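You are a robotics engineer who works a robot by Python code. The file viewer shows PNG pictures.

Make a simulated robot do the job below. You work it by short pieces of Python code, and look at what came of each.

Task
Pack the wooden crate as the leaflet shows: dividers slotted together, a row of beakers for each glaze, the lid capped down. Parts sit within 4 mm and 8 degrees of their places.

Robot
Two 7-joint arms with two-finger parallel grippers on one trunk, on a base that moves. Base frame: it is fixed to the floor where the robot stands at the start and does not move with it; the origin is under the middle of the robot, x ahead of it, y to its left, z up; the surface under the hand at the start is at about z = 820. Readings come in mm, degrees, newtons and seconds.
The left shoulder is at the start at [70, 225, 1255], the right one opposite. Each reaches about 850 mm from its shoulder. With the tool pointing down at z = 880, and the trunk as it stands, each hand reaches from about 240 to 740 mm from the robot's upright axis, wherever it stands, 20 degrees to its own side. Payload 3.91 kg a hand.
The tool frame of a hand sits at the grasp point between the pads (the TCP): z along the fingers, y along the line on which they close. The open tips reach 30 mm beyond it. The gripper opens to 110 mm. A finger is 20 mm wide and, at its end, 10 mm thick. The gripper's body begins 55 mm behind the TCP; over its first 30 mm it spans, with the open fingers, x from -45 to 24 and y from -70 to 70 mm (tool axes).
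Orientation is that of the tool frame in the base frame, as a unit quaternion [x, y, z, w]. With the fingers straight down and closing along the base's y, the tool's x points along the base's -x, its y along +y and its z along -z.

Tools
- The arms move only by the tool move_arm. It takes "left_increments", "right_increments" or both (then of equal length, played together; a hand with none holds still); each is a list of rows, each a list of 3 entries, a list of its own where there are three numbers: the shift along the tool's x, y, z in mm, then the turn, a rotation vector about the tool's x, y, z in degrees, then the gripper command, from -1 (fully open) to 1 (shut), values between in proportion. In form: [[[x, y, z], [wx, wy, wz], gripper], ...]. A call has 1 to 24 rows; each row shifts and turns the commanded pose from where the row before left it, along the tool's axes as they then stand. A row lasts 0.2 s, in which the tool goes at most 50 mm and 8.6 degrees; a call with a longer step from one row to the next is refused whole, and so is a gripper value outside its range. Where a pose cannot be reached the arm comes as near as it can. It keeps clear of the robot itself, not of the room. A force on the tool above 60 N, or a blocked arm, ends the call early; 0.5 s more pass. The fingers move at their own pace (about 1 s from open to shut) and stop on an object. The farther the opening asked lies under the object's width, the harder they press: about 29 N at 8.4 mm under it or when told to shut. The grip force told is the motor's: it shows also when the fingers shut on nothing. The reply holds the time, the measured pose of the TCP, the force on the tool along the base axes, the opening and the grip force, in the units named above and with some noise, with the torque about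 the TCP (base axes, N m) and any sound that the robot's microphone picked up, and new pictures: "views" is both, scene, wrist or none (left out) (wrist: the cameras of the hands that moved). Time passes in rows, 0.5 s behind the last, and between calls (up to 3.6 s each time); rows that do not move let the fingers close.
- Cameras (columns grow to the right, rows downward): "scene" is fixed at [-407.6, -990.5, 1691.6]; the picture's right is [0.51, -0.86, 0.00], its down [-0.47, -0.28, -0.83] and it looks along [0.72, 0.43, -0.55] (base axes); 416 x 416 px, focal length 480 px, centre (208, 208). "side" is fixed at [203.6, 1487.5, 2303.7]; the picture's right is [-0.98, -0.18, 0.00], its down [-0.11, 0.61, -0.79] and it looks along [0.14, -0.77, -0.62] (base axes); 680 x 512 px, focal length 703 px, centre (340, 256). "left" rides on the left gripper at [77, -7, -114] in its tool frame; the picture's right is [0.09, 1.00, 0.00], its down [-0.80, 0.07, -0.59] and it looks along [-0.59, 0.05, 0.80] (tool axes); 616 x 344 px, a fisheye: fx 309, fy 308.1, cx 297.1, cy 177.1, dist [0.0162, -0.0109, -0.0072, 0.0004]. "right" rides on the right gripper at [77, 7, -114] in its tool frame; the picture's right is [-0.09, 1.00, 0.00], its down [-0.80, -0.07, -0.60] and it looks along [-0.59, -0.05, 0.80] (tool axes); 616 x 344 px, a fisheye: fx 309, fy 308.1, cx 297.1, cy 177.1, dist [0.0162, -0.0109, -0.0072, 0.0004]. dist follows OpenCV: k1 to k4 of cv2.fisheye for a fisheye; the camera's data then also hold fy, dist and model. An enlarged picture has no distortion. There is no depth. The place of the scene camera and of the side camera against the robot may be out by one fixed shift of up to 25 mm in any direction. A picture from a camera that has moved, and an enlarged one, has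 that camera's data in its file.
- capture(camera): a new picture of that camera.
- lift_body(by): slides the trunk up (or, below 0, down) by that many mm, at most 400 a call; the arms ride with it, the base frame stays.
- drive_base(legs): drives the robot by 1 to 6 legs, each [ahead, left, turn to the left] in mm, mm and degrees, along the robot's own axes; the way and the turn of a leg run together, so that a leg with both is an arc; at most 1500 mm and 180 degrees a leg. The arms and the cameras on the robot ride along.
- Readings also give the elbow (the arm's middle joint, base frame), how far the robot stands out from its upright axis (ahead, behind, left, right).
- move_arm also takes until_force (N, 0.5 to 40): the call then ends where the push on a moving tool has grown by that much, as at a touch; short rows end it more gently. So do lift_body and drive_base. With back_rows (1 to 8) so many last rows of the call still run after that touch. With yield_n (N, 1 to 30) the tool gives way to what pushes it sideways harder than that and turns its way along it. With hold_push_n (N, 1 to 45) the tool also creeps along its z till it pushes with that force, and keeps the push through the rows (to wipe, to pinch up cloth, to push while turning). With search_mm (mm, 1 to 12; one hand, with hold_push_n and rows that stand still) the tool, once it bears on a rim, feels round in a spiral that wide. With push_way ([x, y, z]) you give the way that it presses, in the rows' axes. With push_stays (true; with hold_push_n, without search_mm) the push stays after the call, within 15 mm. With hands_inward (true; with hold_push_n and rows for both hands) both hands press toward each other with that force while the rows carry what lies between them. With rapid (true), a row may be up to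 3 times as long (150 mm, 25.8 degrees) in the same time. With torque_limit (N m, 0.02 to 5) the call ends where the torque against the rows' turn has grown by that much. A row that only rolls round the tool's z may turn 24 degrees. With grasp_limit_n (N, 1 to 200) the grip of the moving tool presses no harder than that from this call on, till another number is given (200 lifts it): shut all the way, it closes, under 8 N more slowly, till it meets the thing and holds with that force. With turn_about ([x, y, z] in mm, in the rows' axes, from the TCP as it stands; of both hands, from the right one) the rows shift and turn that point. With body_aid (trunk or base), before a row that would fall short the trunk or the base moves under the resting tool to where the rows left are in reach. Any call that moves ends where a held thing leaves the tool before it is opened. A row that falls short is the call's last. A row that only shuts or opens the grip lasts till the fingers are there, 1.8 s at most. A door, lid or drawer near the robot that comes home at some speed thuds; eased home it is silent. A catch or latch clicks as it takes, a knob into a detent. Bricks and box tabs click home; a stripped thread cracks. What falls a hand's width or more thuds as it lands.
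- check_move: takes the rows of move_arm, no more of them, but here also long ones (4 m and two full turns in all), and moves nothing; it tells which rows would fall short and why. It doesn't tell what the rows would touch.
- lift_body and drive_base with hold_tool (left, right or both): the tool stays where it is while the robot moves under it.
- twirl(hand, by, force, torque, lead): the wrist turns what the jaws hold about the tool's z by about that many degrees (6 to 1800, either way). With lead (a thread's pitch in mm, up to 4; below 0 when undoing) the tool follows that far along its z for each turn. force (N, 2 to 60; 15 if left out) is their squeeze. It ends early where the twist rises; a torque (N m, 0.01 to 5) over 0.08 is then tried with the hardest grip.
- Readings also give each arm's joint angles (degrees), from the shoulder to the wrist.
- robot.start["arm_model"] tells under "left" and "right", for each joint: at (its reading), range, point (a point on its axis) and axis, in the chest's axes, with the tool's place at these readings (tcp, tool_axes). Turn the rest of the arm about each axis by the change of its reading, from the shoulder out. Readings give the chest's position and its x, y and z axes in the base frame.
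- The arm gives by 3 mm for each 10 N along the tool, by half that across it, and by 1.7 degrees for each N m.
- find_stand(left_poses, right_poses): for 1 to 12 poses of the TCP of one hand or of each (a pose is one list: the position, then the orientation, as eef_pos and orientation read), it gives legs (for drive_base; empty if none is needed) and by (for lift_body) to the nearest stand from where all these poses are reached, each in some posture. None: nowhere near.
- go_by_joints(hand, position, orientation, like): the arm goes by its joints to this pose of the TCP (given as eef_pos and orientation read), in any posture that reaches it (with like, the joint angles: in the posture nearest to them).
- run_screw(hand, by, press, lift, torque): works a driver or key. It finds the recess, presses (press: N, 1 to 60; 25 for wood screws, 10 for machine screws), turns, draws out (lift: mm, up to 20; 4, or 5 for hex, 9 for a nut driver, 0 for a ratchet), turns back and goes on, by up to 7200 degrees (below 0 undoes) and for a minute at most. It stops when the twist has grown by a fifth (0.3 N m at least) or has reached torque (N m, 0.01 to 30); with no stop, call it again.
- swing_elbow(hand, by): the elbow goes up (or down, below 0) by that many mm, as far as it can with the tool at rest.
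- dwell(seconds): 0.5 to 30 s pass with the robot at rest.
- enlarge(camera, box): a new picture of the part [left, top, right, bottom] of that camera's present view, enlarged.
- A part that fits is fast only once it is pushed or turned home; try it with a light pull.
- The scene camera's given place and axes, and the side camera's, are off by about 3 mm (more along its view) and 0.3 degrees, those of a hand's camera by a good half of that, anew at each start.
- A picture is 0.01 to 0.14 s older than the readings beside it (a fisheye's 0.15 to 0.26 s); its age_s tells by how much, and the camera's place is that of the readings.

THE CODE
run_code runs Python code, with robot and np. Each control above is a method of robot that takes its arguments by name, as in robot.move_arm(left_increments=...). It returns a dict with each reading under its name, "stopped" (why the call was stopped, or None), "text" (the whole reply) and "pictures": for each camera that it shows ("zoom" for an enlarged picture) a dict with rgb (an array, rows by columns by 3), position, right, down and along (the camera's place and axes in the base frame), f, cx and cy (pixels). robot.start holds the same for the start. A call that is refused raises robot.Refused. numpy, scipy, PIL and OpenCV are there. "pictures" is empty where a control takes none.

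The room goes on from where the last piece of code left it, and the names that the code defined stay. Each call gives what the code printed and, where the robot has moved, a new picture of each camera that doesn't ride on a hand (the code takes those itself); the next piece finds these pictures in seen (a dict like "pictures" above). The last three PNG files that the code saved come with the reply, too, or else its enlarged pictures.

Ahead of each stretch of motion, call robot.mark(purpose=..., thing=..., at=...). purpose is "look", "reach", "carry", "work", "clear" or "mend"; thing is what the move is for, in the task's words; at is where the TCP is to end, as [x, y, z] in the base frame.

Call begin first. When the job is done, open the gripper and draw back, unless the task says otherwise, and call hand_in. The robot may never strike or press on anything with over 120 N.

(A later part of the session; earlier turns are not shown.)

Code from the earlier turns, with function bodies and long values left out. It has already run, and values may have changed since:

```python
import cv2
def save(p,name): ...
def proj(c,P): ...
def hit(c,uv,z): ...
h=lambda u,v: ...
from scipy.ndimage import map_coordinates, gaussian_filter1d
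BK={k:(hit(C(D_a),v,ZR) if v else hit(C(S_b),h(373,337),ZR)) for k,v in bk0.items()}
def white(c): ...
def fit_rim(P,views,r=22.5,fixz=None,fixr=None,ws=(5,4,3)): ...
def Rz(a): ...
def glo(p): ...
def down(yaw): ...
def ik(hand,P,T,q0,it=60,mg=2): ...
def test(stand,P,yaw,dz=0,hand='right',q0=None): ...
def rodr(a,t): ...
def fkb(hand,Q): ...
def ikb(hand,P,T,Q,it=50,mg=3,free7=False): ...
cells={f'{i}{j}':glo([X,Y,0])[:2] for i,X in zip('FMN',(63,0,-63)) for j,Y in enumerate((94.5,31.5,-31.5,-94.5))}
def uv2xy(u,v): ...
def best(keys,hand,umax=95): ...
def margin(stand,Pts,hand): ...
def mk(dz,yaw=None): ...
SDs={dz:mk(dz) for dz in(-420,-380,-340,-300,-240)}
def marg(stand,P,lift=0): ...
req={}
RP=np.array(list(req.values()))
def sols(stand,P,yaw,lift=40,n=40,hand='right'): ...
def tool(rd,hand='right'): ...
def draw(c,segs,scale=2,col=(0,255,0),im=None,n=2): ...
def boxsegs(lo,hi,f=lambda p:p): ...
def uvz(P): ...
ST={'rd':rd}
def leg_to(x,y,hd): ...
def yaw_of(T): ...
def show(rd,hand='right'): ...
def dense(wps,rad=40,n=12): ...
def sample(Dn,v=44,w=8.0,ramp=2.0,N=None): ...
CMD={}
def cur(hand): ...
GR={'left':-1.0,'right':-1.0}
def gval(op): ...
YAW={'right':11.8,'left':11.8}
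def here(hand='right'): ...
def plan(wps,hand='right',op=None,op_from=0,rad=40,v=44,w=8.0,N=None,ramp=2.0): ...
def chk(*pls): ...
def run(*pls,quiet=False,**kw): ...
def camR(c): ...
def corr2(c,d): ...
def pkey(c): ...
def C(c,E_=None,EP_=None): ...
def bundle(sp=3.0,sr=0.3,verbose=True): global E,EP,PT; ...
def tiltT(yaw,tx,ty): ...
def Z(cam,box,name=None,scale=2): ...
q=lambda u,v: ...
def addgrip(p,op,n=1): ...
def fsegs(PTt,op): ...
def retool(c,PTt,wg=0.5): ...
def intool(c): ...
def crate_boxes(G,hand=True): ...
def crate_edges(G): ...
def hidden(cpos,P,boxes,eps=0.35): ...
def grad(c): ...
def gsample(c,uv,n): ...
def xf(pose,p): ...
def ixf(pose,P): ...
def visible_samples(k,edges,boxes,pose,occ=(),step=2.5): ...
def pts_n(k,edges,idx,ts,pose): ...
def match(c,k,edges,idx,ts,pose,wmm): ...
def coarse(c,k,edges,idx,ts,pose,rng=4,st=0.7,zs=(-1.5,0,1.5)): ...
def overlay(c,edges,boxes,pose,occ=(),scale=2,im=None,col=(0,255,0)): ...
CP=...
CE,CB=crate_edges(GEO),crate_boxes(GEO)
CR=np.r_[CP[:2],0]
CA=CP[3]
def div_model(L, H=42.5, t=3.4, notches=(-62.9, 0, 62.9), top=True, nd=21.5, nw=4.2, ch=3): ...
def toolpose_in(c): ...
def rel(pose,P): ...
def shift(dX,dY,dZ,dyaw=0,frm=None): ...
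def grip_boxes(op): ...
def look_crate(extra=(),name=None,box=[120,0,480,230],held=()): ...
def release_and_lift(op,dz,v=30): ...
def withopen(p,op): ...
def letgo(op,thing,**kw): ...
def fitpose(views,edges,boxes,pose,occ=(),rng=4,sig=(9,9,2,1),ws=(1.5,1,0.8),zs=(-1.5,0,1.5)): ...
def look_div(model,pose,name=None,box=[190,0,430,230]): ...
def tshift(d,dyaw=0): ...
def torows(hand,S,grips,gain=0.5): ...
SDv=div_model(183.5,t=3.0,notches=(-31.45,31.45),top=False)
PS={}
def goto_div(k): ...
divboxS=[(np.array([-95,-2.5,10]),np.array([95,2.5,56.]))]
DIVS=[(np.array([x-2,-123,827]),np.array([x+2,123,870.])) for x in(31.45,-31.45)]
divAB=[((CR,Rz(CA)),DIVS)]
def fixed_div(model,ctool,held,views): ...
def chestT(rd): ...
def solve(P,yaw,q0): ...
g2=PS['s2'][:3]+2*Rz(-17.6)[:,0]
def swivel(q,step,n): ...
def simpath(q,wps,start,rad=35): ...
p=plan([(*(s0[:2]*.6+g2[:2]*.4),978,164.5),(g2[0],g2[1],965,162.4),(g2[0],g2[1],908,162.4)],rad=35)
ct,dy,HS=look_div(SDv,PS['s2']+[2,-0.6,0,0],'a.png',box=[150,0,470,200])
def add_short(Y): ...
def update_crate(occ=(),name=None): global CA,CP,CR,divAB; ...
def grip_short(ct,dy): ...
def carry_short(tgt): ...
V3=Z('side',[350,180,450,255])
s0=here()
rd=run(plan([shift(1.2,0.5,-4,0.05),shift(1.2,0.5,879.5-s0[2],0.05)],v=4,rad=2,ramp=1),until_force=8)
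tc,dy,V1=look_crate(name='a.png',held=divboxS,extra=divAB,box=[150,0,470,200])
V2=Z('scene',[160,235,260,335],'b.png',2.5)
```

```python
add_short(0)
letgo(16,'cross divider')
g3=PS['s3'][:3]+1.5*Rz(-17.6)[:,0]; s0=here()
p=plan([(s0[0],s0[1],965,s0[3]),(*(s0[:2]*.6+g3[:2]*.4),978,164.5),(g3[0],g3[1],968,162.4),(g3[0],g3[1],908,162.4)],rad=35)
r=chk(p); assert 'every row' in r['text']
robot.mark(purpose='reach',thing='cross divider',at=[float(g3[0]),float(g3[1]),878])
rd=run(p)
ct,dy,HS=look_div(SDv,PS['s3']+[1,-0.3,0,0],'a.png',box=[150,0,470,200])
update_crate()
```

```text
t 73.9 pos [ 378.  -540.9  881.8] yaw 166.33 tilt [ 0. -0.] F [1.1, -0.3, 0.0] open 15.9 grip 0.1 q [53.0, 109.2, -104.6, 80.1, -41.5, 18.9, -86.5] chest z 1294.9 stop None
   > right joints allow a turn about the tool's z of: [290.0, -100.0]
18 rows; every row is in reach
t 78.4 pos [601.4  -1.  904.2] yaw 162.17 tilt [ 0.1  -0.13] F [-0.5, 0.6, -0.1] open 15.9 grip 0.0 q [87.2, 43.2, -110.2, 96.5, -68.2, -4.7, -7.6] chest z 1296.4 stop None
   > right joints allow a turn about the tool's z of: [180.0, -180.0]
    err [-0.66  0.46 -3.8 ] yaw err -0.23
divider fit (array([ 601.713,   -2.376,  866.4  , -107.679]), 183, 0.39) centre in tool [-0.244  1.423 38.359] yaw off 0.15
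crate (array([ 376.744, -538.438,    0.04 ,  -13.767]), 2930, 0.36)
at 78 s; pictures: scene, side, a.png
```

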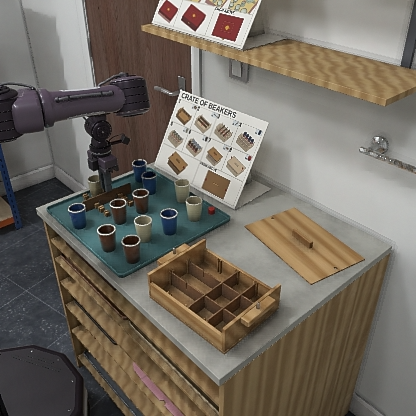

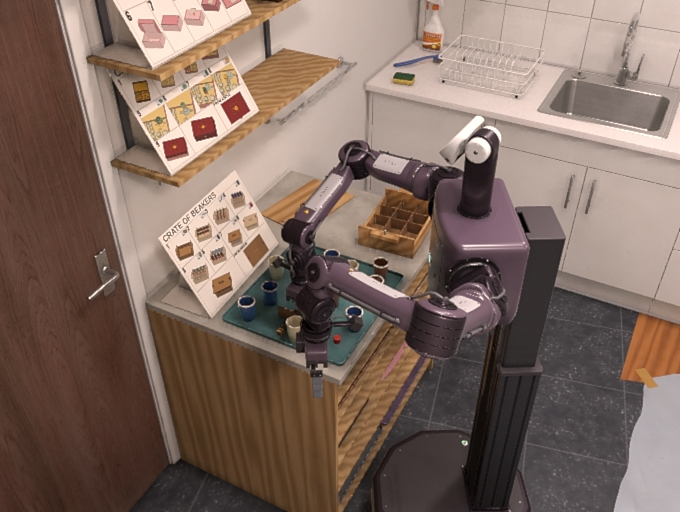

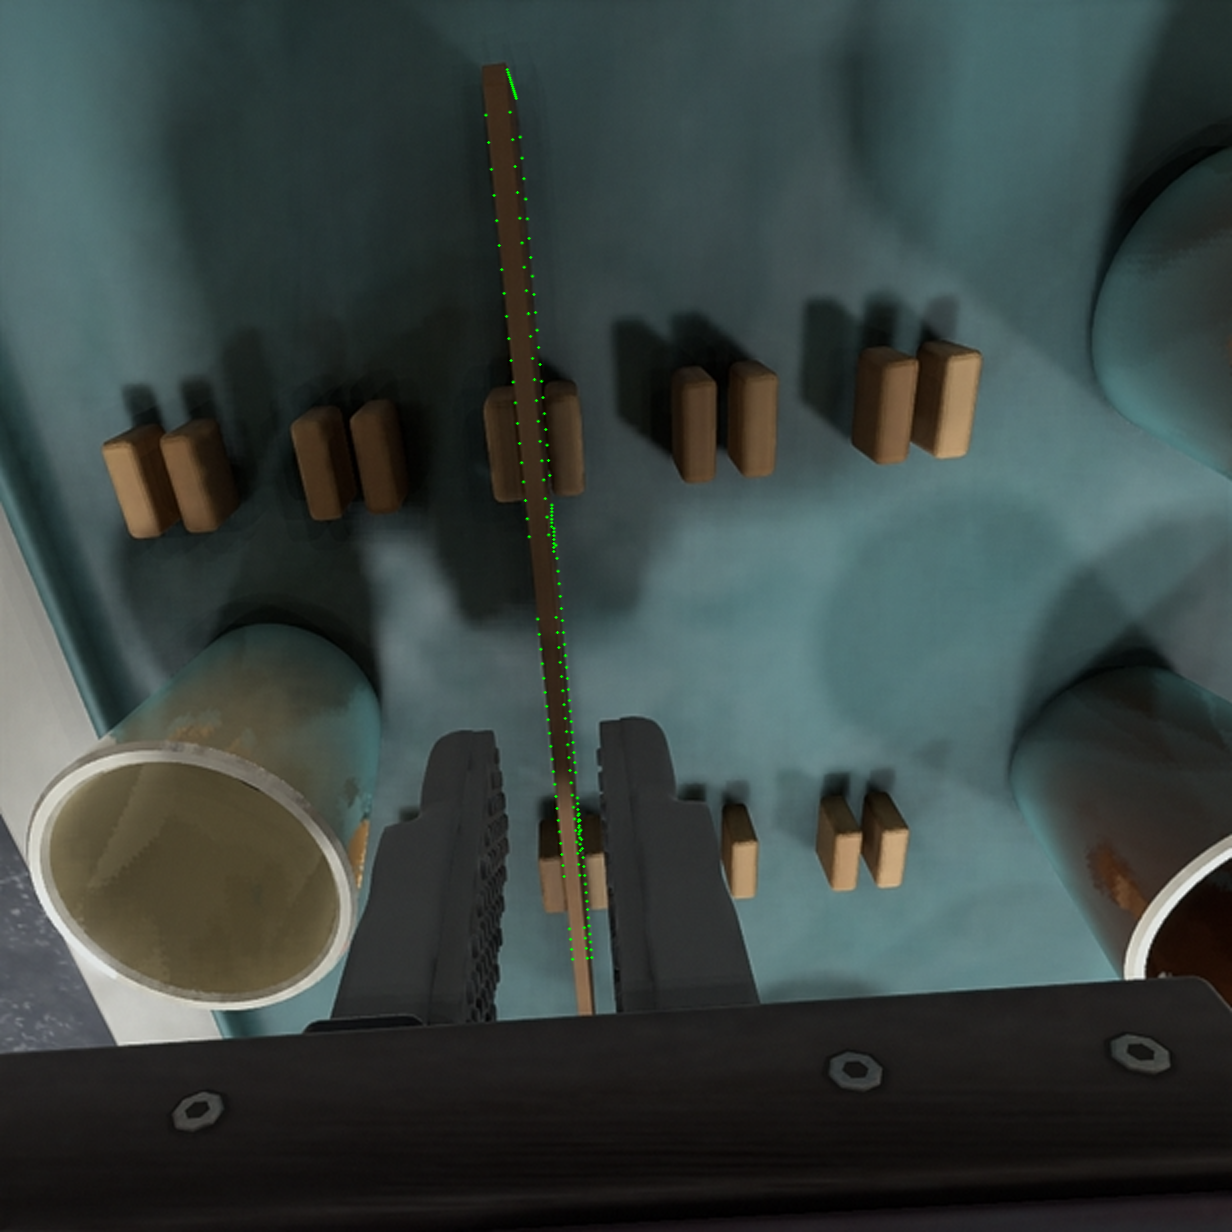

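```python
rd=grip_short(ct-[0,0.5,0],dy)
print(rd['right_force'],rd['right_ft_torque'])
assert np.hypot(*rd['right_force'][:2])<6
rd=carry_short(glo([1.0,62.9,936]))
tc,dy,V1=look_crate(name='a.png',held=divboxS,extra=divAB,box=[150,0,470,200])
V2=Z('scene',[145,225,245,325],'b.png',2.5); V3=Z('side',[350,180,450,255])
o,dy2=fixed_div(SDv,[-0.3,0,12.3],divboxS,[V2,V3])
```

```text
t 80.2 pos [603.3  -1.8 880.2] yaw 162.28 tilt [-0.04 -0.23] F [-0.1, 0.0, -0.4] open 1.8 grip 29.3 q [84.2, 42.0, -111.2, 93.4, -65.3, -5.9, -9.4] chest z 1296.4 stop None
   > right joints allow a turn about the tool's z of: [190.0, -170.0]
    err [2.18 0.08 2.36] yaw err 0.01
[-0.1, 0.0, -0.4] [0.05, 0.0, 0.0]
18 rows; every row is in reach
t 83.5 pos [ 513.8 -201.7  997. ] yaw 163.79 tilt [0.18 0.44] F [0.6, 1.0, -0.4] open 1.8 grip 28.9 q [109.0, 90.1, -116.1, 121.5, -83.5, -3.7, -30.8] chest z 1296.8 stop None
   > right hand out of reach, approached as far as the arm can: row 9 (row 9: joint 5 at its end (1 is at the shoulder); short by 7.0 mm and 0.0 degrees)
   > right joints allow a turn about the tool's z of: [200.0, -140.0]
    err [121.12 275.88  61.  ] yaw err -2.44
Traceback (most recent call last):
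  File "code34", line 8, in look_crate
    r_=fitpose([v],CE,CB,CP,oc,sig=(4,4,2,.5)); P_,T_=toolpose_in(v)
  File "code38", line 5, in fitpose
    if rng: pose=coarse(views[0],ks[0],edges,*vs[0],pose,rng,zs=zs)
                 ~~~~~~^^^^^^^^^^^^^^^^^^^^^^^^^^^^^^^^^^^^^^^^^^^^
  File "code32", line 71, in coarse
    s=np.sqrt(np.minimum(gsample(c,proj(k,P[None]+O[:,None]),n[None]),0.15)).mean(1); return pose+np.r_[O[s.argmax()],0]
                         ~~~~~~~^^^^^^^^^^^^^^^^^^^^^^^^^^^^^^^^^^^^^
  File "code32", line 42, in gsample
    a=cv2.remap(gx,U[...,0],U[...,1],cv2.INTER_LINEAR).reshape(-1,3)[:m].reshape(*sh,3); b=cv2.remap(gy,U[...,0],U[...,1],cv2.INTER_LINEAR).reshape(-1,3)[:m].reshape(*sh,3)
      ~~~~~~~~~^^^^^^^^^^^^^^^^^^^^^^^^^^^^^^^^^^^^^^^
cv2.error: OpenCV(4.12.0) /io/opencv/modules/imgproc/src/imgwarp.cpp:1703: error: (-215:Assertion failed) !_map1.empty() in function 'remap'
at 84 s; pictures: scene, side, 171_zoom.png
```

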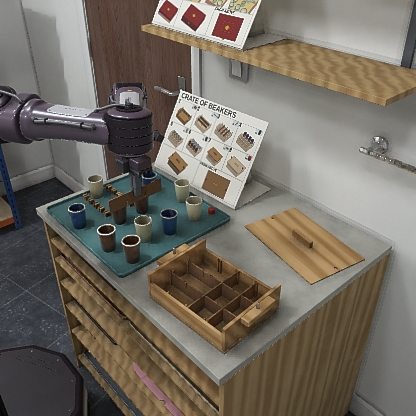

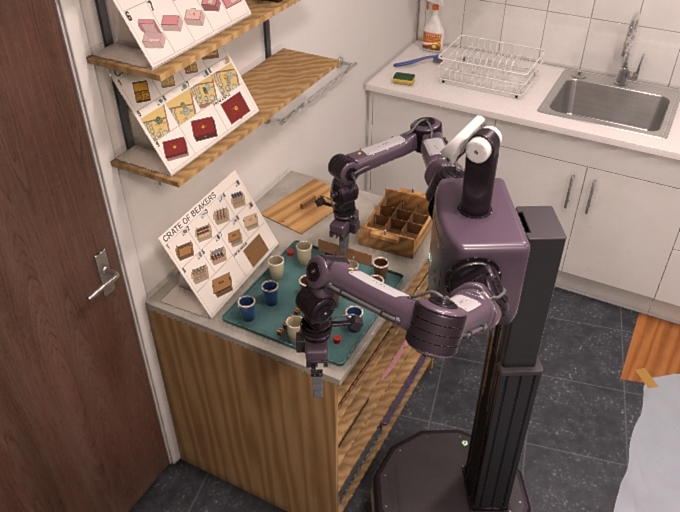

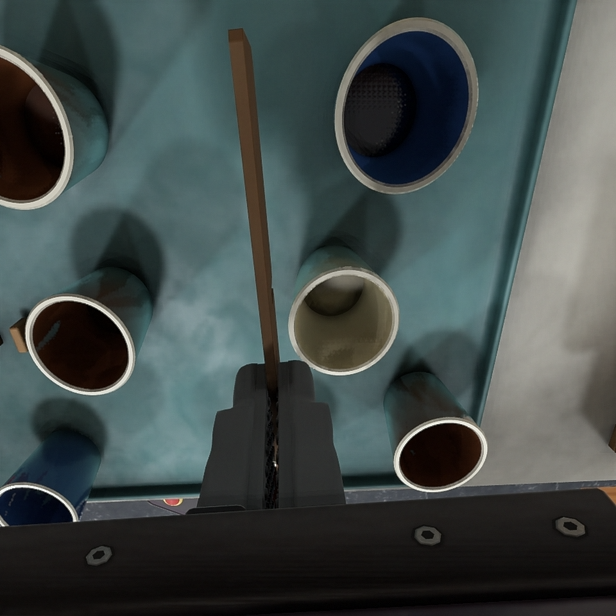

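```python
rd=ST['rd']; stand=tuple(rd['robot x, y, heading'])
SDs[-460]=mk(-460)
for lift in (42,62,82,102):
    print(lift,{k:int(x) for k,x in zip(req,marg(stand,RP,lift)) if x<62})
def sim(q,S,dz=0):
    cp_,cR=chestT(ST['rd']); cp_=cp_+[0,0,dz]; out=[]
    S=np.array(S); Sd=np.stack([np.interp(np.linspace(0,len(S)-1,3*len(S)),np.arange(len(S)),S[:,k]) for k in range(4)],1)
    for s in Sd:
        q,e=ik('right',cR.T@(s[:3]-cp_),cR.T@down(s[3]),q,mg=0.5); out.append(np.r_[q,e])
    return np.array(out)
def route(a,b,zc):
    return sample(dense([a,[a[0],a[1],zc,a[3]],[b[0],b[1],zc,b[3]],b],30))
for dz in (0,30,50):
    q_=np.array(rd['right_joint angles']); cur_=here(); print('dz',dz)
    seq=[('s3',np.r_[glo([0,63,882]),166])]
    for k,cell in [('b1','F0'),('b2','F1'),('b3','F2'),('b4','F3'),('c4','M0'),('c1','M1'),('c2','M2'),('c3','M3'),('w1','N0'),('w2','N1'),('w3','N2'),('w4','N3')]:
        seq+=[(k,np.r_[BK[k][:2],905,76]),(cell,np.r_[cells[cell],908,76])]
    for i,(k,b) in enumerate(seq):
        o=sim(q_,route(cur_,b,1000 if k[0] in 'FMNs' else 965),dz); q_=o[-1,:7]; cur_=b
        print('  ',k,q_.round(),'J5min %.0f J4max %.0f J4min %.0f err %.0f'%(o[:,4].min(),o[:,3].max(),o[:,3].min(),o[:,7].max()))
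```

```text
42 {'b1': 54, 'b1^': 32, 'b3^': 38, 'b4^': 38, 'c3^': 40, 'w3^': 32, 'F3': 40, 'F3^': 56}
62 {'b1': 48, 'b1^': 32, 'b3^': 50, 'c1': 61, 'w3^': 46, 'F3': 34, 'F3^': 55}
82 {'b1': 41, 'b1^': 36, 'c1': 51, 'F3': 28, 'F3^': 54, 'N3': 61}
102 {'b1': 35, 'b1^': 49, 'c1': 45, 'F3': 20, 'F3^': 49}
dz 0
   s3 [  65.  111. -108.   91.  -48.    8.  -83.] J5min -84 J4max 121 J4min 91 err 0
   b1 [ 78.   8. -98.  13. -76.   6.  33.] J5min -84 J4max 105 J4min 13 err 0
   F0 [  73.  105. -103.   87.  -60.    6.    9.] J5min -84 J4max 98 J4min 17 err 0
   b2 [ 77.  38. -93.  58. -76.  -3.  45.] J5min -83 J4max 97 J4min 58 err 0
   F1 [  77.  104. -108.   74.  -61.   11.   -2.] J5min -84 J4max 94 J4min 59 err 1
   b3 [  76.   55. -103.  125.  -74.  -21.   94.] J5min -81 J4max 135 J4min 74 err 0
   F2 [ 46.  98. -91.  60. -52.  26.  -4.] J5min -84 J4max 138 J4min 60 err 0
   b4 [ 53.  83. -73.  95. -70.  -6.  37.] J5min -77 J4max 100 J4min 60 err 0
   F3 [ 34.  83. -80.  24. -61.  38. -23.] J5min -83 J4max 101 J4min 24 err 0
   c4 [ 77.  34. -95.  85. -77. -10.  77.] J5min -84 J4max 112 J4min 26 err 0
   M0 [ 53. 114. -96. 100. -48.   8.  14.] J5min -84 J4max 123 J4min 86 err 1
   c1 [ 74.  46. -87.  45. -76.  -2.  25.] J5min -84 J4max 104 J4min 45 err 0
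   M1 [  81.  115. -111.   85.  -61.    6.   -4.] J5min -84 J4max 95 J4min 47 err 0
   c2 [ 77.  66. -98.  66. -70.   3.  26.] J5min -79 J4max 92 J4min 66 err 0
   M2 [  75.  111. -112.   71.  -57.   16.  -11.] J5min -84 J4max 86 J4min 67 err 0
   c3 [  75.   90. -102.  114.  -66.  -10.   48.] J5min -76 J4max 118 J4min 71 err 0
   M3 [  80.  103. -123.   50.  -56.   27.  -19.] J5min -83 J4max 121 J4min 50 err 0
   w1 [  80.   61. -101.   93.  -71.   -6.   57.] J5min -79 J4max 106 J4min 50 err 0
   N0 [  73.  126. -110.  107.  -55.    0.    5.] J5min -84 J4max 121 J4min 94 err 0
   w2 [ 72.  68. -95. 112. -72. -14.  68.] J5min -80 J4max 127 J4min 108 err 0
   N1 [  71.  124. -111.   95.  -53.    7.   -3.] J5min -84 J4max 128 J4min 95 err 0
   w3 [  67.   93. -101.  133.  -63.  -21.   61.] J5min -72 J4max 139 J4min 96 err 0
   N2 [  78.  122. -114.   80.  -57.   12.  -14.] J5min -80 J4max 143 J4min 80 err 0
   w4 [  76.  108. -110.  126.  -60.  -15.   39.] J5min -72 J4max 131 J4min 81 err 0
   N3 [  83.  115. -120.   61.  -59.   20.  -24.] J5min -79 J4max 134 J4min 61 err 0
dz 30
   s3 [ 104.  116. -131.   84.  -61.   -3.  -95.] J5min -84 J4max 119 J4min 84 err 0
   b1 [  79.    8. -125.   21.  -64.   29.   49.] J5min -78 J4max 102 J4min 21 err 0
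   F0 [ 102.  105. -129.   82.  -63.    0.    4.] J5min -82 J4max 97 J4min 24 err 0
   b2 [  86.   34. -120.   59.  -60.   13.   55.] J5min -75 J4max 95 J4min 59 err 0
   F1 [ 107.  104. -133.   68.  -64.    6.   -7.] J5min -84 J4max 93 J4min 61 err 0
   b3 [  92.   47. -129.  122.  -56.  -18.   95.] J5min -79 J4max 132 J4min 69 err 0
   F2 [  96.   96. -137.   54.  -55.   22.   -9.] J5min -84 J4max 136 J4min 54 err 0
   b4 [  94.   79. -126.   94.  -58.   -1.   40.] J5min -74 J4max 98 J4min 54 err 0
   F3 [  74.   85. -144.   37.  -30.   47.    7.] J5min -83 J4max 100 J4min 32 err 0
   c4 [  89.   28. -119.   85.  -60.    1.   83.] J5min -77 J4max 111 J4min 35 err 0
   M0 [ 101.  119. -124.   93.  -66.   -6.    0.] J5min -84 J4max 121 J4min 87 err 0
   c1 [  85.   42. -122.   49.  -60.   19.   39.] J5min -77 J4max 98 J4min 49 err 0
   M1 [ 104.  118. -125.   80.  -67.   -3.  -11.] J5min -84 J4max 92 J4min 51 err 0
   c2 [  90.   62. -126.   66.  -57.   14.   35.] J5min -77 J4max 88 J4min 66 err 0
   M2 [ 108.  114. -129.   63.  -67.    3.  -22.] J5min -84 J4max 83 J4min 63 err 0
   c3 [ 104.   86. -138.  111.  -58.  -10.   48.] J5min -80 J4max 115 J4min 64 err 0
   M3 [ 105.  101. -146.   44.  -56.   26.  -22.] J5min -84 J4max 118 J4min 44 err 0
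   w1 [  91.   56. -123.   92.  -58.   -0.   61.] J5min -76 J4max 104 J4min 44 err 0
   N0 [ 100.  132. -122.  101.  -67.  -11.   -5.] J5min -84 J4max 118 J4min 93 err 0
   w2 [  94.   62. -128.  110.  -57.   -9.   71.] J5min -78 J4max 123 J4min 102 err 0
   N1 [ 100.  130. -121.   89.  -67.   -6.  -15.] J5min -84 J4max 125 J4min 89 err 0
   w3 [ 100.   89. -141.  129.  -57.  -24.   58.] J5min -79 J4max 135 J4min 90 err 0
   N2 [ 100.  125. -122.   73.  -66.    1.  -24.] J5min -84 J4max 139 J4min 73 err 0
   w4 [ 103.  111. -135.  122.  -63.  -21.   33.] J5min -78 J4max 126 J4min 75 err 0
   N3 [ 103.  116. -129.   53.  -65.   11.  -33.] J5min -84 J4max 130 J4min 53 err 0
dz 50
   s3 [ 107.  115. -137.   82.  -58.   -3.  -95.] J5min -80 J4max 117 J4min 82 err 0
   b1 [  77.    5. -133.   17.  -59.   36.   54.] J5min -74 J4max 101 J4min 17 err 0
   F0 [ 102.  103. -134.   80.  -58.    3.    5.] J5min -78 J4max 96 J4min 20 err 0
   b2 [  85.   32. -122.   57.  -57.   14.   56.] J5min -71 J4max 93 J4min 57 err 0
   F1 [ 113.  103. -143.   66.  -60.    7.   -6.] J5min -81 J4max 92 J4min 58 err 0
   b3 [  93.   43. -134.  120.  -51.  -18.   95.] J5min -77 J4max 130 J4min 67 err 0
   F2 [  96.   93. -146.   53.  -46.   27.   -2.] J5min -84 J4max 134 J4min 52 err 0
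   b4 [  95.   76. -132.   92.  -53.    0.   41.] J5min -71 J4max 96 J4min 53 err 0
   F3 [  65.   83. -145.   37.  -15.   49.   20.] J5min -80 J4max 99 J4min 34 err 0
   c4 [  87.   27. -121.   83.  -58.    1.   83.] J5min -72 J4max 110 J4min 37 err 0
   M0 [ 110.  120. -131.   90.  -66.  -10.   -3.] J5min -84 J4max 119 J4min 84 err 0
   c1 [  86.   39. -132.   49.  -51.   25.   46.] J5min -76 J4max 96 J4min 49 err 0
   M1 [ 113.  119. -131.   76.  -68.   -6.  -14.] J5min -84 J4max 90 J4min 50 err 0
   c2 [  93.   58. -138.   66.  -48.   19.   40.] J5min -77 J4max 86 J4min 66 err 0
   M2 [ 119.  115. -135.   59.  -68.   -1.  -26.] J5min -84 J4max 82 J4min 59 err 0
   c3 [ 107.   82. -146.  109.  -51.   -9.   48.] J5min -81 J4max 113 J4min 60 err 0
   M3 [  85.   96. -146.   49.  -36.   36.   -3.] J5min -84 J4max 116 J4min 41 err 0
   w1 [  81.   57. -112.   88.  -60.   -4.   57.] J5min -68 J4max 102 J4min 49 err 0
   N0 [  93.  126. -126.  100.  -57.   -7.   -2.] J5min -75 J4max 117 J4min 89 err 0
   w2 [  87.   61. -123.  107.  -56.  -11.   69.] J5min -69 J4max 122 J4min 101 err 0
   N1 [ 102.  128. -125.   87.  -64.   -6.  -15.] J5min -80 J4max 124 J4min 87 err 0
   w3 [ 101.   85. -146.  126.  -50.  -24.   57.] J5min -75 J4max 133 J4min 88 err 0
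   N2 [ 107.  125. -126.   70.  -66.   -2.  -27.] J5min -84 J4max 137 J4min 70 err 0
   w4 [ 113.  113. -146.  119.  -63.  -24.   30.] J5min -78 J4max 124 J4min 71 err 0
   N3 [ 112.  116. -135.   49.  -65.    8.  -36.] J5min -84 J4max 128 J4min 49 err 0
at 84 s; pictures: none, as the robot has not moved
```

```python
def run(*pls,quiet=False,**kw):
    rd=robot.move_arm(**{p['hand']+'_increments':p['rows'] for p in pls},**kw); ST['rd']=rd
    for p in pls:
        hd=p['hand']; GR[hd]=p['g']; CMD.pop(hd,None)
        y=yaw_of(tool(rd,hd)[1]); ys=p['S'][:,3]; YAW[hd]=ys[np.abs((ys-y+180)%360-180).argmin()]
        show(rd,hd); print('    err',(tool(rd,hd)[0]-p['end'][0]).round(2),'yaw err %.2f'%((y-ys[-1]+180)%360-180))
    if 'out of reach' in rd['text']: raise RuntimeError('fell short')
    return rd
def show(rd,hand='right'):
    P,T=tool(rd,hand)
    print('t',rd['time_s'],'pos',P,'yaw %.2f'%yaw_of(T),'tilt',np.degrees(T[:2,2]).round(2),'F',rd[hand+'_force'],'open',rd[hand+'_opening'],'grip',rd[hand+'_grip_force'],'q',np.round(rd[hand+'_joint angles']),'chest z',rd['chest position'][2])
    for ln in rd['text'].split('\n'):
        if not ln.startswith(('time_s','left_','right_','trunk travel','robot x','stands out','chest ')) and 'joints allow' not in ln: print('   >',ln)
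YAW['right']=163.8
tgt=glo([1.8,62.9,937]); robot.mark(purpose='carry',thing='cross divider',at=[float(tgt[0]),float(tgt[1]),882])
rd=ST['rd']=robot.lift_body(by=30,hold_tool='right'); show(rd)
p=plan([(*tgt[:2],997,CA+180),(*tgt,CA+180)],rad=35); r=chk(p); assert 'every row' in r['text']
rd=run(p)
tc,dy,V1=look_crate(name='a.png',held=divboxS,extra=divAB,box=[150,0,470,200])
V2=Z('scene',[145,225,245,325],'b.png',2.5); V3=Z('side',[350,180,450,255])
o,dy2=fixed_div(SDv,[-2,0,14],divboxS,[V2,V3])
```

```text
t 84.7 pos [ 513.8 -201.6  996.6] yaw 163.79 tilt [0.05 0.34] F [-0.3, -0.5, -0.7] open 1.8 grip 29.2 q [ 108.   89. -122.  120.  -78.   -6.  -32.] chest z 1327.1
10 rows; every row is in reach
t 87.7 pos [ 396.7 -479.   935.5] yaw 166.33 tilt [-0.03 -0.23] F [-0.8, -1.5, 0.1] open 1.8 grip 29.0 q [  73.  115. -108.   92.  -56.    5.  -86.] chest z 1328.5
    err [ 3.24 -1.23 -1.5 ] yaw err 0.10
crate fit (array([ 378.406, -538.452,   -0.013,  -13.789]), 584, 0.41) tcp in crate [  4.214  62.478 935.231] yaw -179.88 | by reading [  5.238  62.48  935.5  ]
fixed cams: crate [ 376.565 -538.798    0.137  -13.696] divider in crate [  3.237  63.471 923.127] yaw 0.04
at 88 s; pictures: scene, side, a.png, b.png
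```

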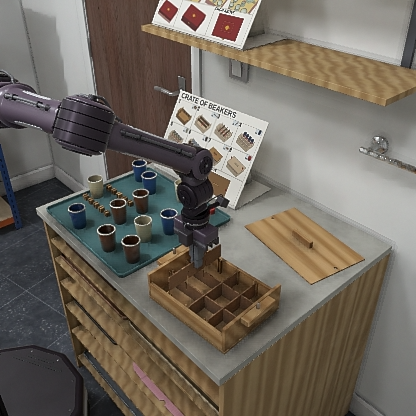

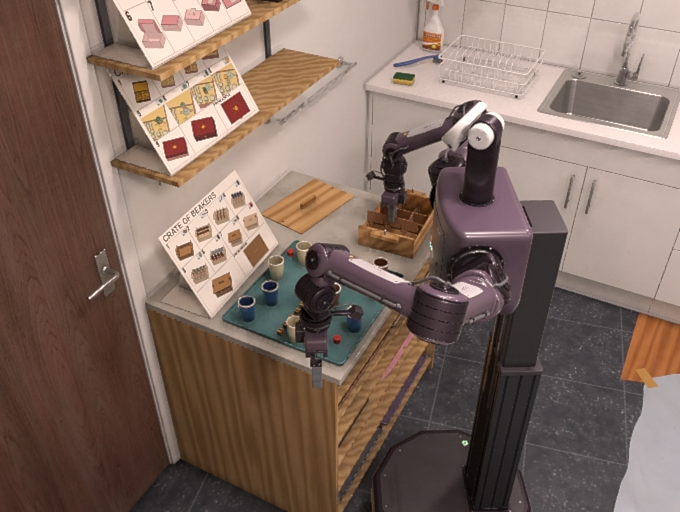

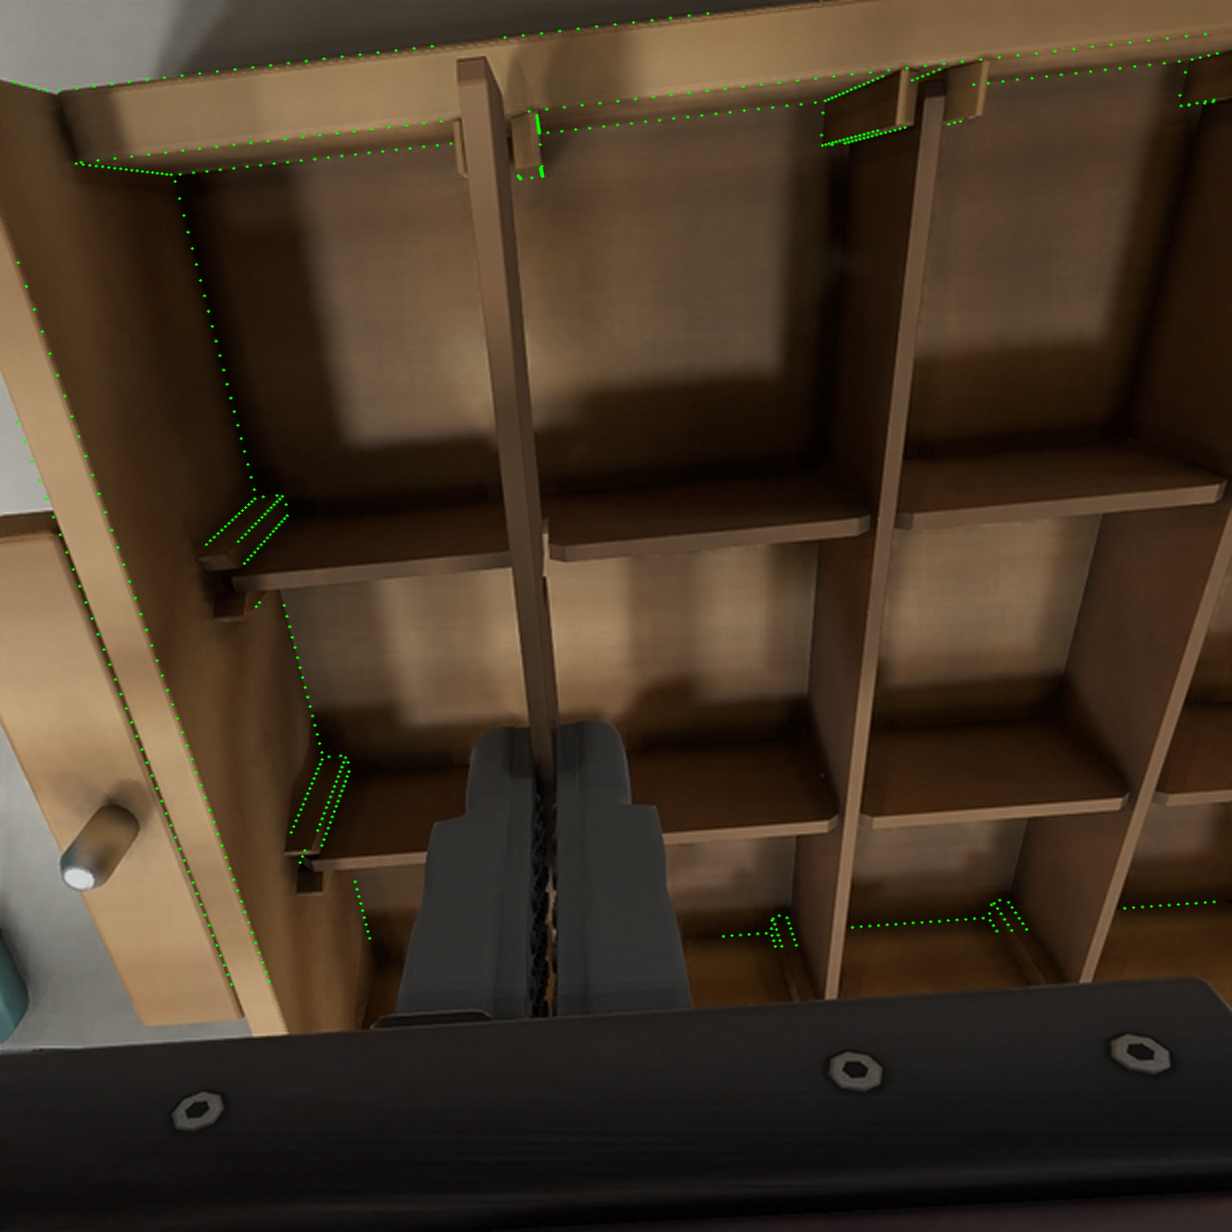

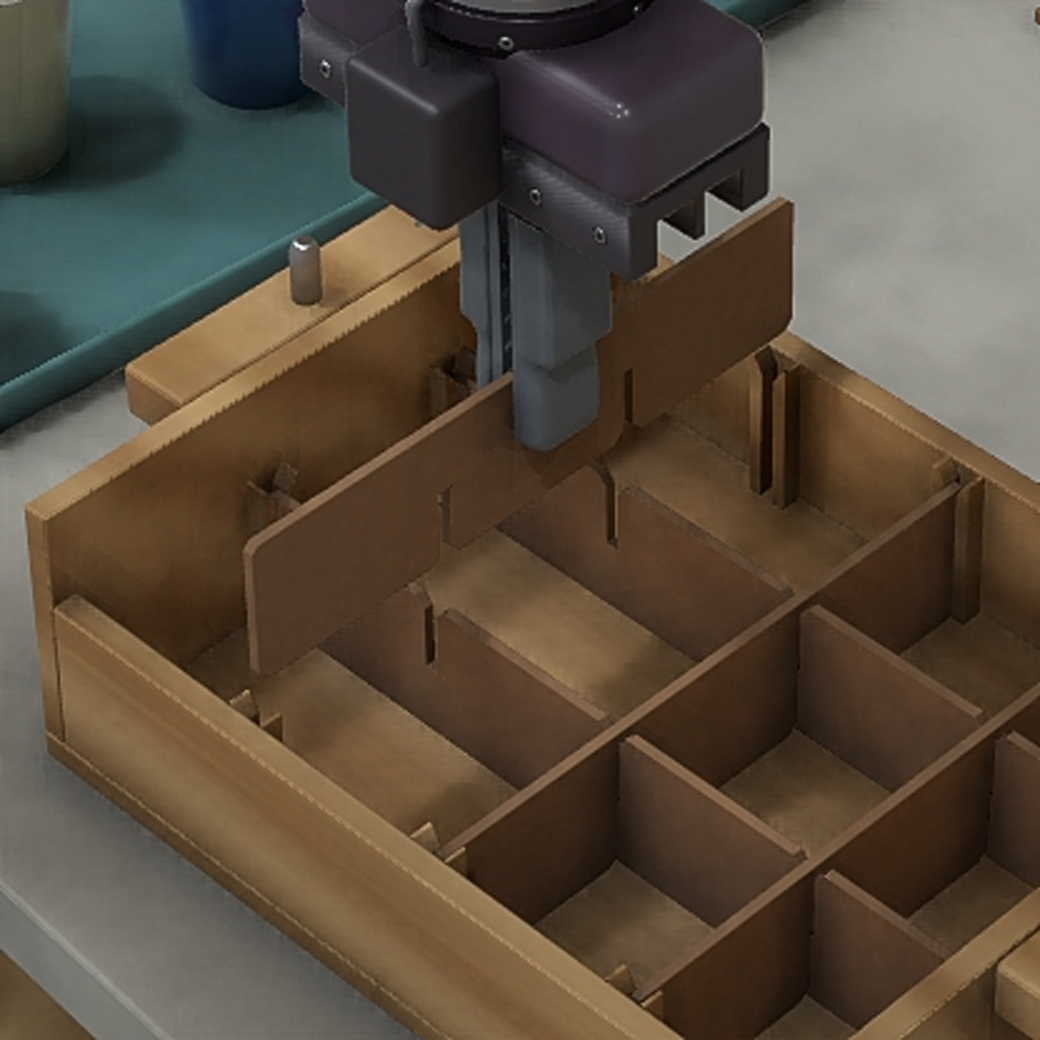

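```python
print(hit(intool(V1),h(471,59),13+2.3)[0]-91.75)
s0=here()
rd=run(plan([shift(-2.5,-0.1,-3,-0.05),shift(-2.5,-0.1,880.3-s0[2],-0.05)],v=4,rad=2,ramp=1),until_force=8)
tc,dy,V1=look_crate(name='a.png',held=divboxS,extra=divAB,box=[150,0,470,200])
V2=Z('scene',[145,225,245,325],'b.png',2.5)
```

```text
-1.827309360161749
t 91.1 pos [ 393.6 -477.7  883.5] yaw 166.33 tilt [-0.03 -0.23] F [-0.4, 0.1, -0.4] open 1.8 grip 28.8 q [  72.  109. -118.   88.  -45.    7.  -84.] chest z 1328.5
    err [-0.65  0.8   3.2 ] yaw err 0.05
crate fit (array([ 377.101, -539.961,   -0.192,  -13.776]), 289, 0.26) tcp in crate [  1.034  63.351 882.96 ] yaw -179.89 | by reading [  1.918  63.005 883.5  ]
at 91 s; pictures: scene, side, a.png, b.png
```

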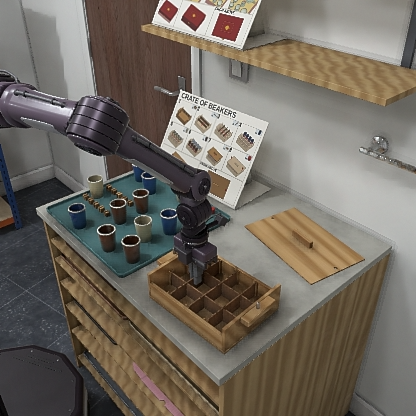

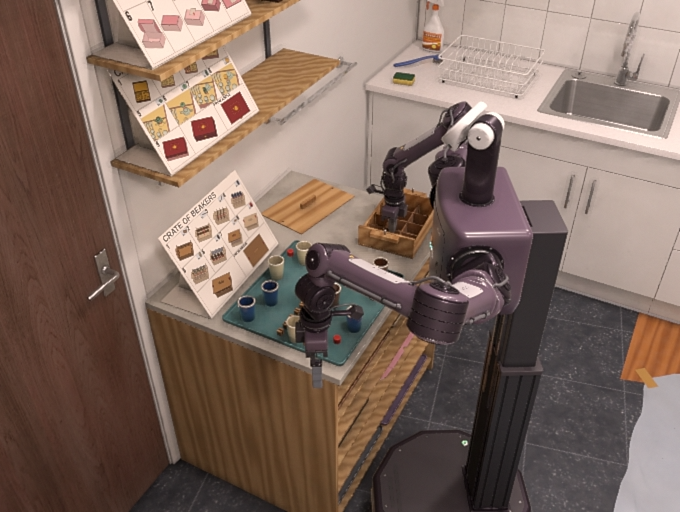

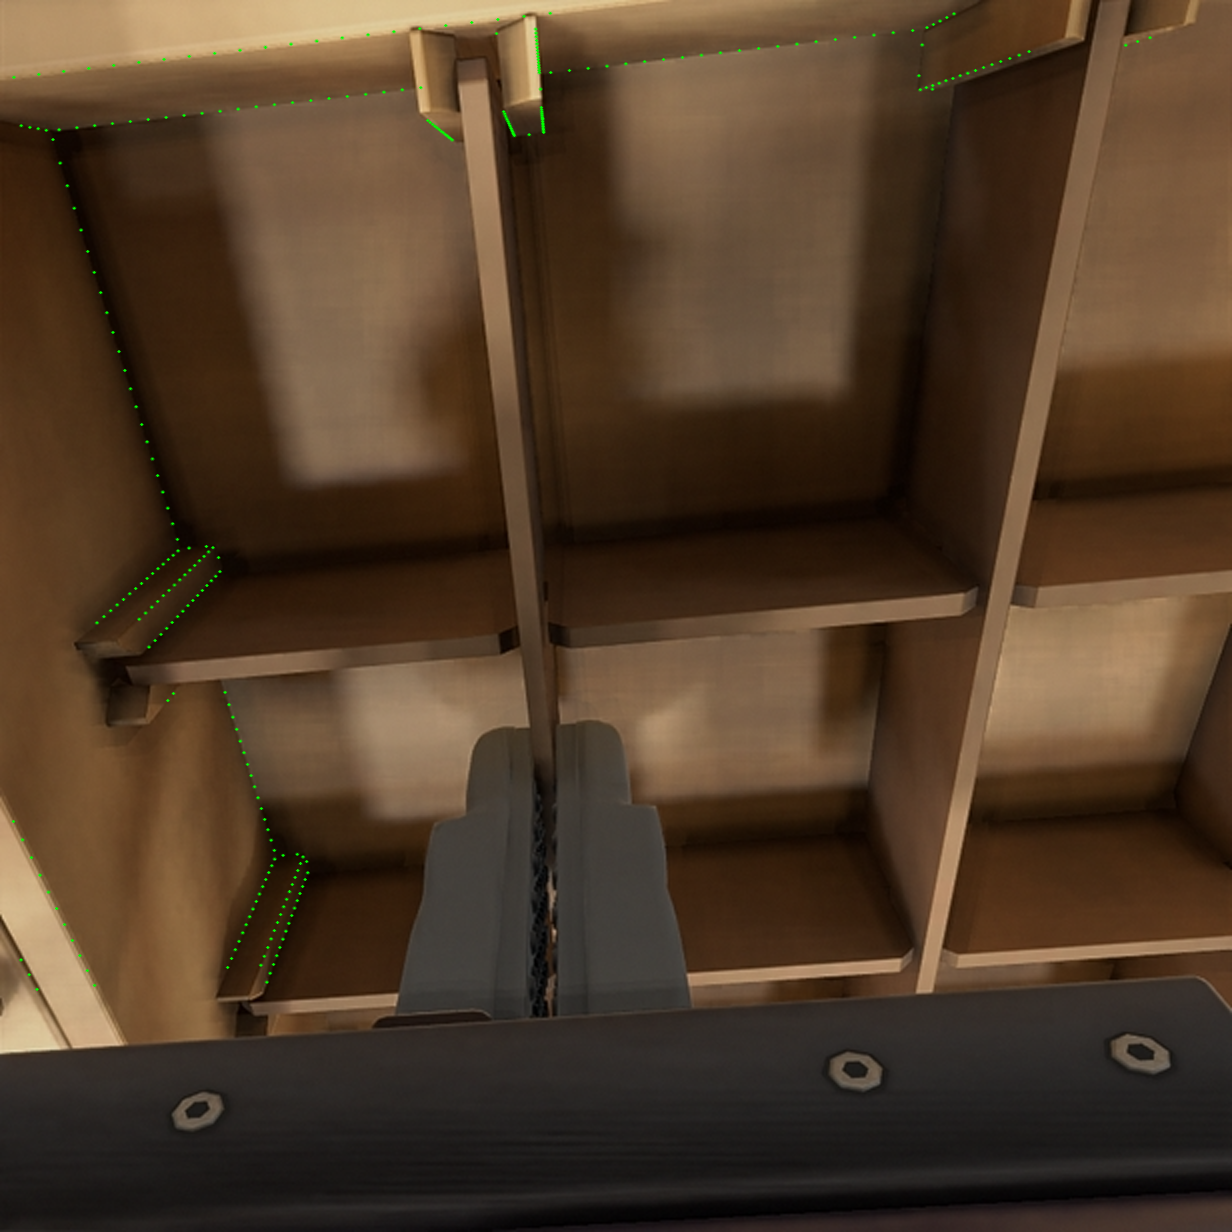

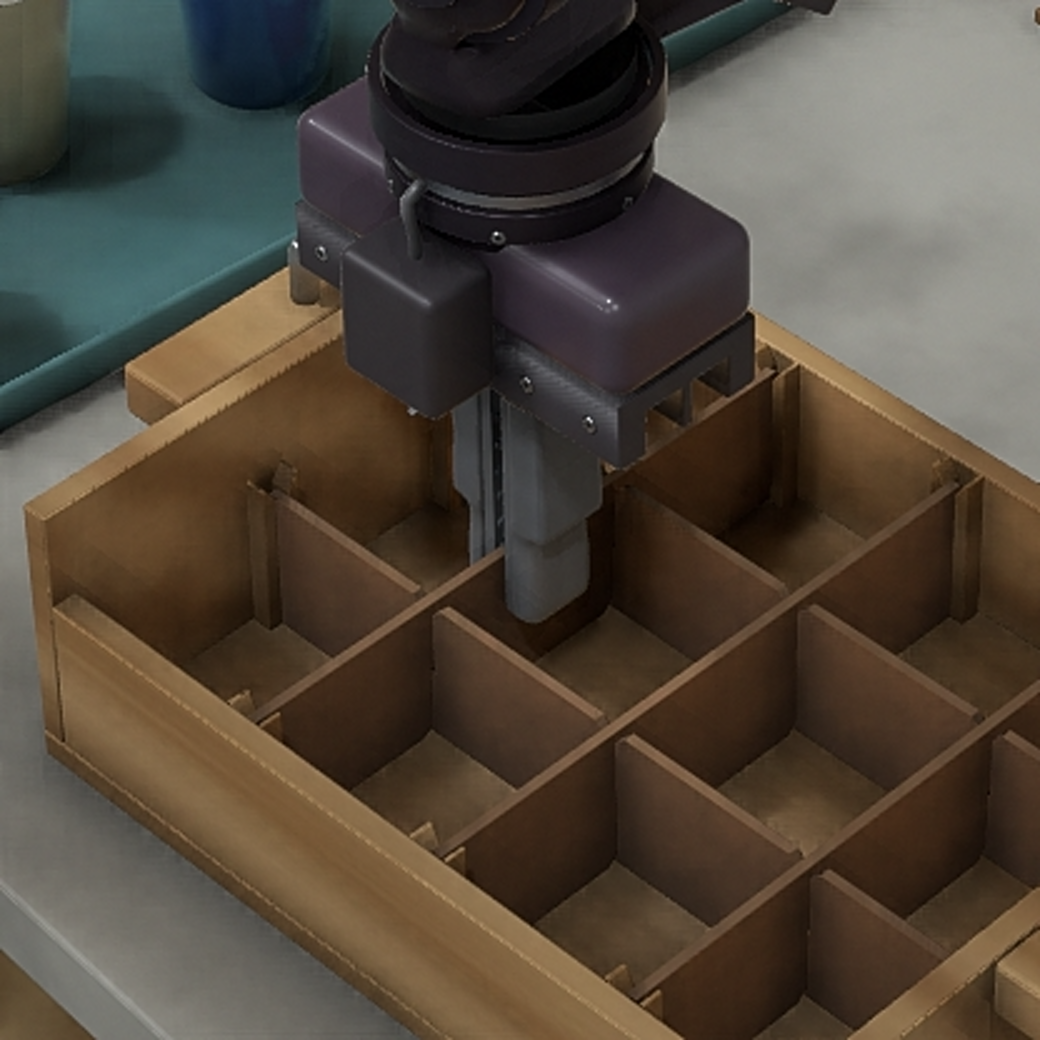

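```python
s0=here(); robot.mark(purpose='work',thing='cross divider',at=[float(s0[0]),float(s0[1]),882])
rd=run(plan([shift(0,0,-2.5)],v=1.3,ramp=1),until_force=5)
add_short(62.9)
letgo(16,'cross divider')
def ring_obs(c,P,r,w=4.0,vmin=85,con=20):
    th=np.linspace(0,2*np.pi,48,endpoint=False); W=white(c); out=[]
    ds=np.linspace(-w,w,41)
    for t in th:
        e=np.array([np.cos(t),np.sin(t),0]); uv=proj(c,P+np.outer(r+ds,e))
        if uv.min()<1 or uv[:,0].max()>W.shape[1]-2 or uv[:,1].max()>W.shape[0]-2: continue
        v=map_coordinates(W,[uv[:,1],uv[:,0]],order=1)
        i=v.argmax(); lo=max(v[:i+1].min(),v[i:].min())
        if v[i]<vmin or v[i]-lo<con: continue
        m=np.clip(v-(lo+v[i])/2,0,None); d=(m*ds).sum()/m.sum()
        out.append(proj(c,P+(r+d)*e))
    return np.array(out)
RR=24.58; ZRIM=893.66; GD=14.5   # ring radius, ring height on the tray, ring below the TCP
def drawring(im,k,P,scale,col=(0,255,0),r=RR):
    th=np.linspace(0,2*np.pi,40); uv=(proj(k,P+r*np.c_[np.cos(th),np.sin(th),0*th])+.5)*scale-.5
    for u in uv: cv2.circle(im,(int(u[0]*16),int(u[1]*16)),20,col,-1,cv2.LINE_AA,4)
    return im
def big(c,scale): return cv2.resize(c['rgb'],None,fx=scale,fy=scale,interpolation=cv2.INTER_CUBIC)
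def reach_beaker(k,yaw,xo=0,via=None):
    s0=here(); b=BK[k][:3]-down(yaw)@[xo,0,0]; zt=max(968,s0[2]+58)
    mid=(*(s0[:2]*.5+b[:2]*.5),zt+8,(s0[3]+yaw)/2) if via is None else (*via,zt+8,(s0[3]+yaw)/2)
    p=plan([(s0[0],s0[1],zt,s0[3]),mid,(b[0],b[1],zt-5,yaw),(b[0],b[1],940,yaw)],rad=[25,60,30],op=66,op_from=3,ramp=2.5)
    r=chk(p); assert 'every row' in r['text']
    o=sim(np.array(ST['rd']['right_joint angles']),np.r_[[s0],p['S'],[[b[0],b[1],908,yaw]]]); print('sim end',o[-1].round(),'J5min',o[:,4].min().round(),'err',o[:,7].max().round())
    robot.mark(purpose='reach',thing=GLAZE[k[0]]+' beaker',at=[float(b[0]),float(b[1]),908]); return run(p)
GLAZE={'b':'blue','c':'cream','w':'brown'}
def look_beaker(k,name=None):
    v=Z('right',[170,20,430,220]); P_,T_=toolpose_in(v)
    x,n,e=fit_rim(BK[k],[C(v)],fixz=ZRIM,fixr=RR,ws=(6,4,3)); x2,n2,e2=fit_rim(x[:3],[C(v)],fixr=RR,ws=(3,))
    ct=T_.T@(x[:3]-P_); print('ring',x,n,round(e,2),'free z',x2[2].round(2),'off from map',(x[:3]-BK[k]).round(2),'in tool',ct)
    if name: save(drawring(big(v,1.5),C(v),x[:3],1.5),name)
    assert e<0.5 and n[0][1]>=24
    return ct
rd=reach_beaker('b1',CA+90)
ct=look_beaker('b1','a.png')
update_crate(name='b.png')
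```

```text
t 91.9 pos [ 393.8 -477.8  883.3] yaw 166.33 tilt [0.01 0.11] F [-0.3, -1.5, 3.4] open 1.8 grip 28.9 q [  72.  108. -118.   88.  -45.    7.  -84.] chest z 1328.5
    err [ 0.2 -0.1  2.3] yaw err -0.00
t 93.3 pos [ 393.6 -477.   879.3] yaw 166.45 tilt [0.03 0.23] F [0.2, -1.5, 0.9] open 16.1 grip 0.0 q [  72.  108. -118.   88.  -45.    7.  -84.] chest z 1328.5
19 rows; every row is in reach
sim end [  77.    4. -120.   12.  -69.   26.   42.    0.] J5min -79.0 err 0.0
t 98.2 pos [776.  -7. 940.] yaw 76.03 tilt [0.43 0.19] F [-0.4, 0.1, 0.3] open 65.5 grip 0.1 q [  84.   17. -110.   36.  -71.   14.   48.] chest z 1326.9
    err [-1.13 -4.59  0.  ] yaw err -0.20
ring [775.966  -4.296 893.66   24.909] [('right', 38)] 0.27 free z 893.66 off from map [-1.16 -1.88 -0.  ] in tool [-1.686  0.84  47.164]
crate (array([ 376.736, -538.264,    0.139,  -13.733]), 2845, 0.38)
at 98 s; pictures: scene, side, a.png, b.png
```

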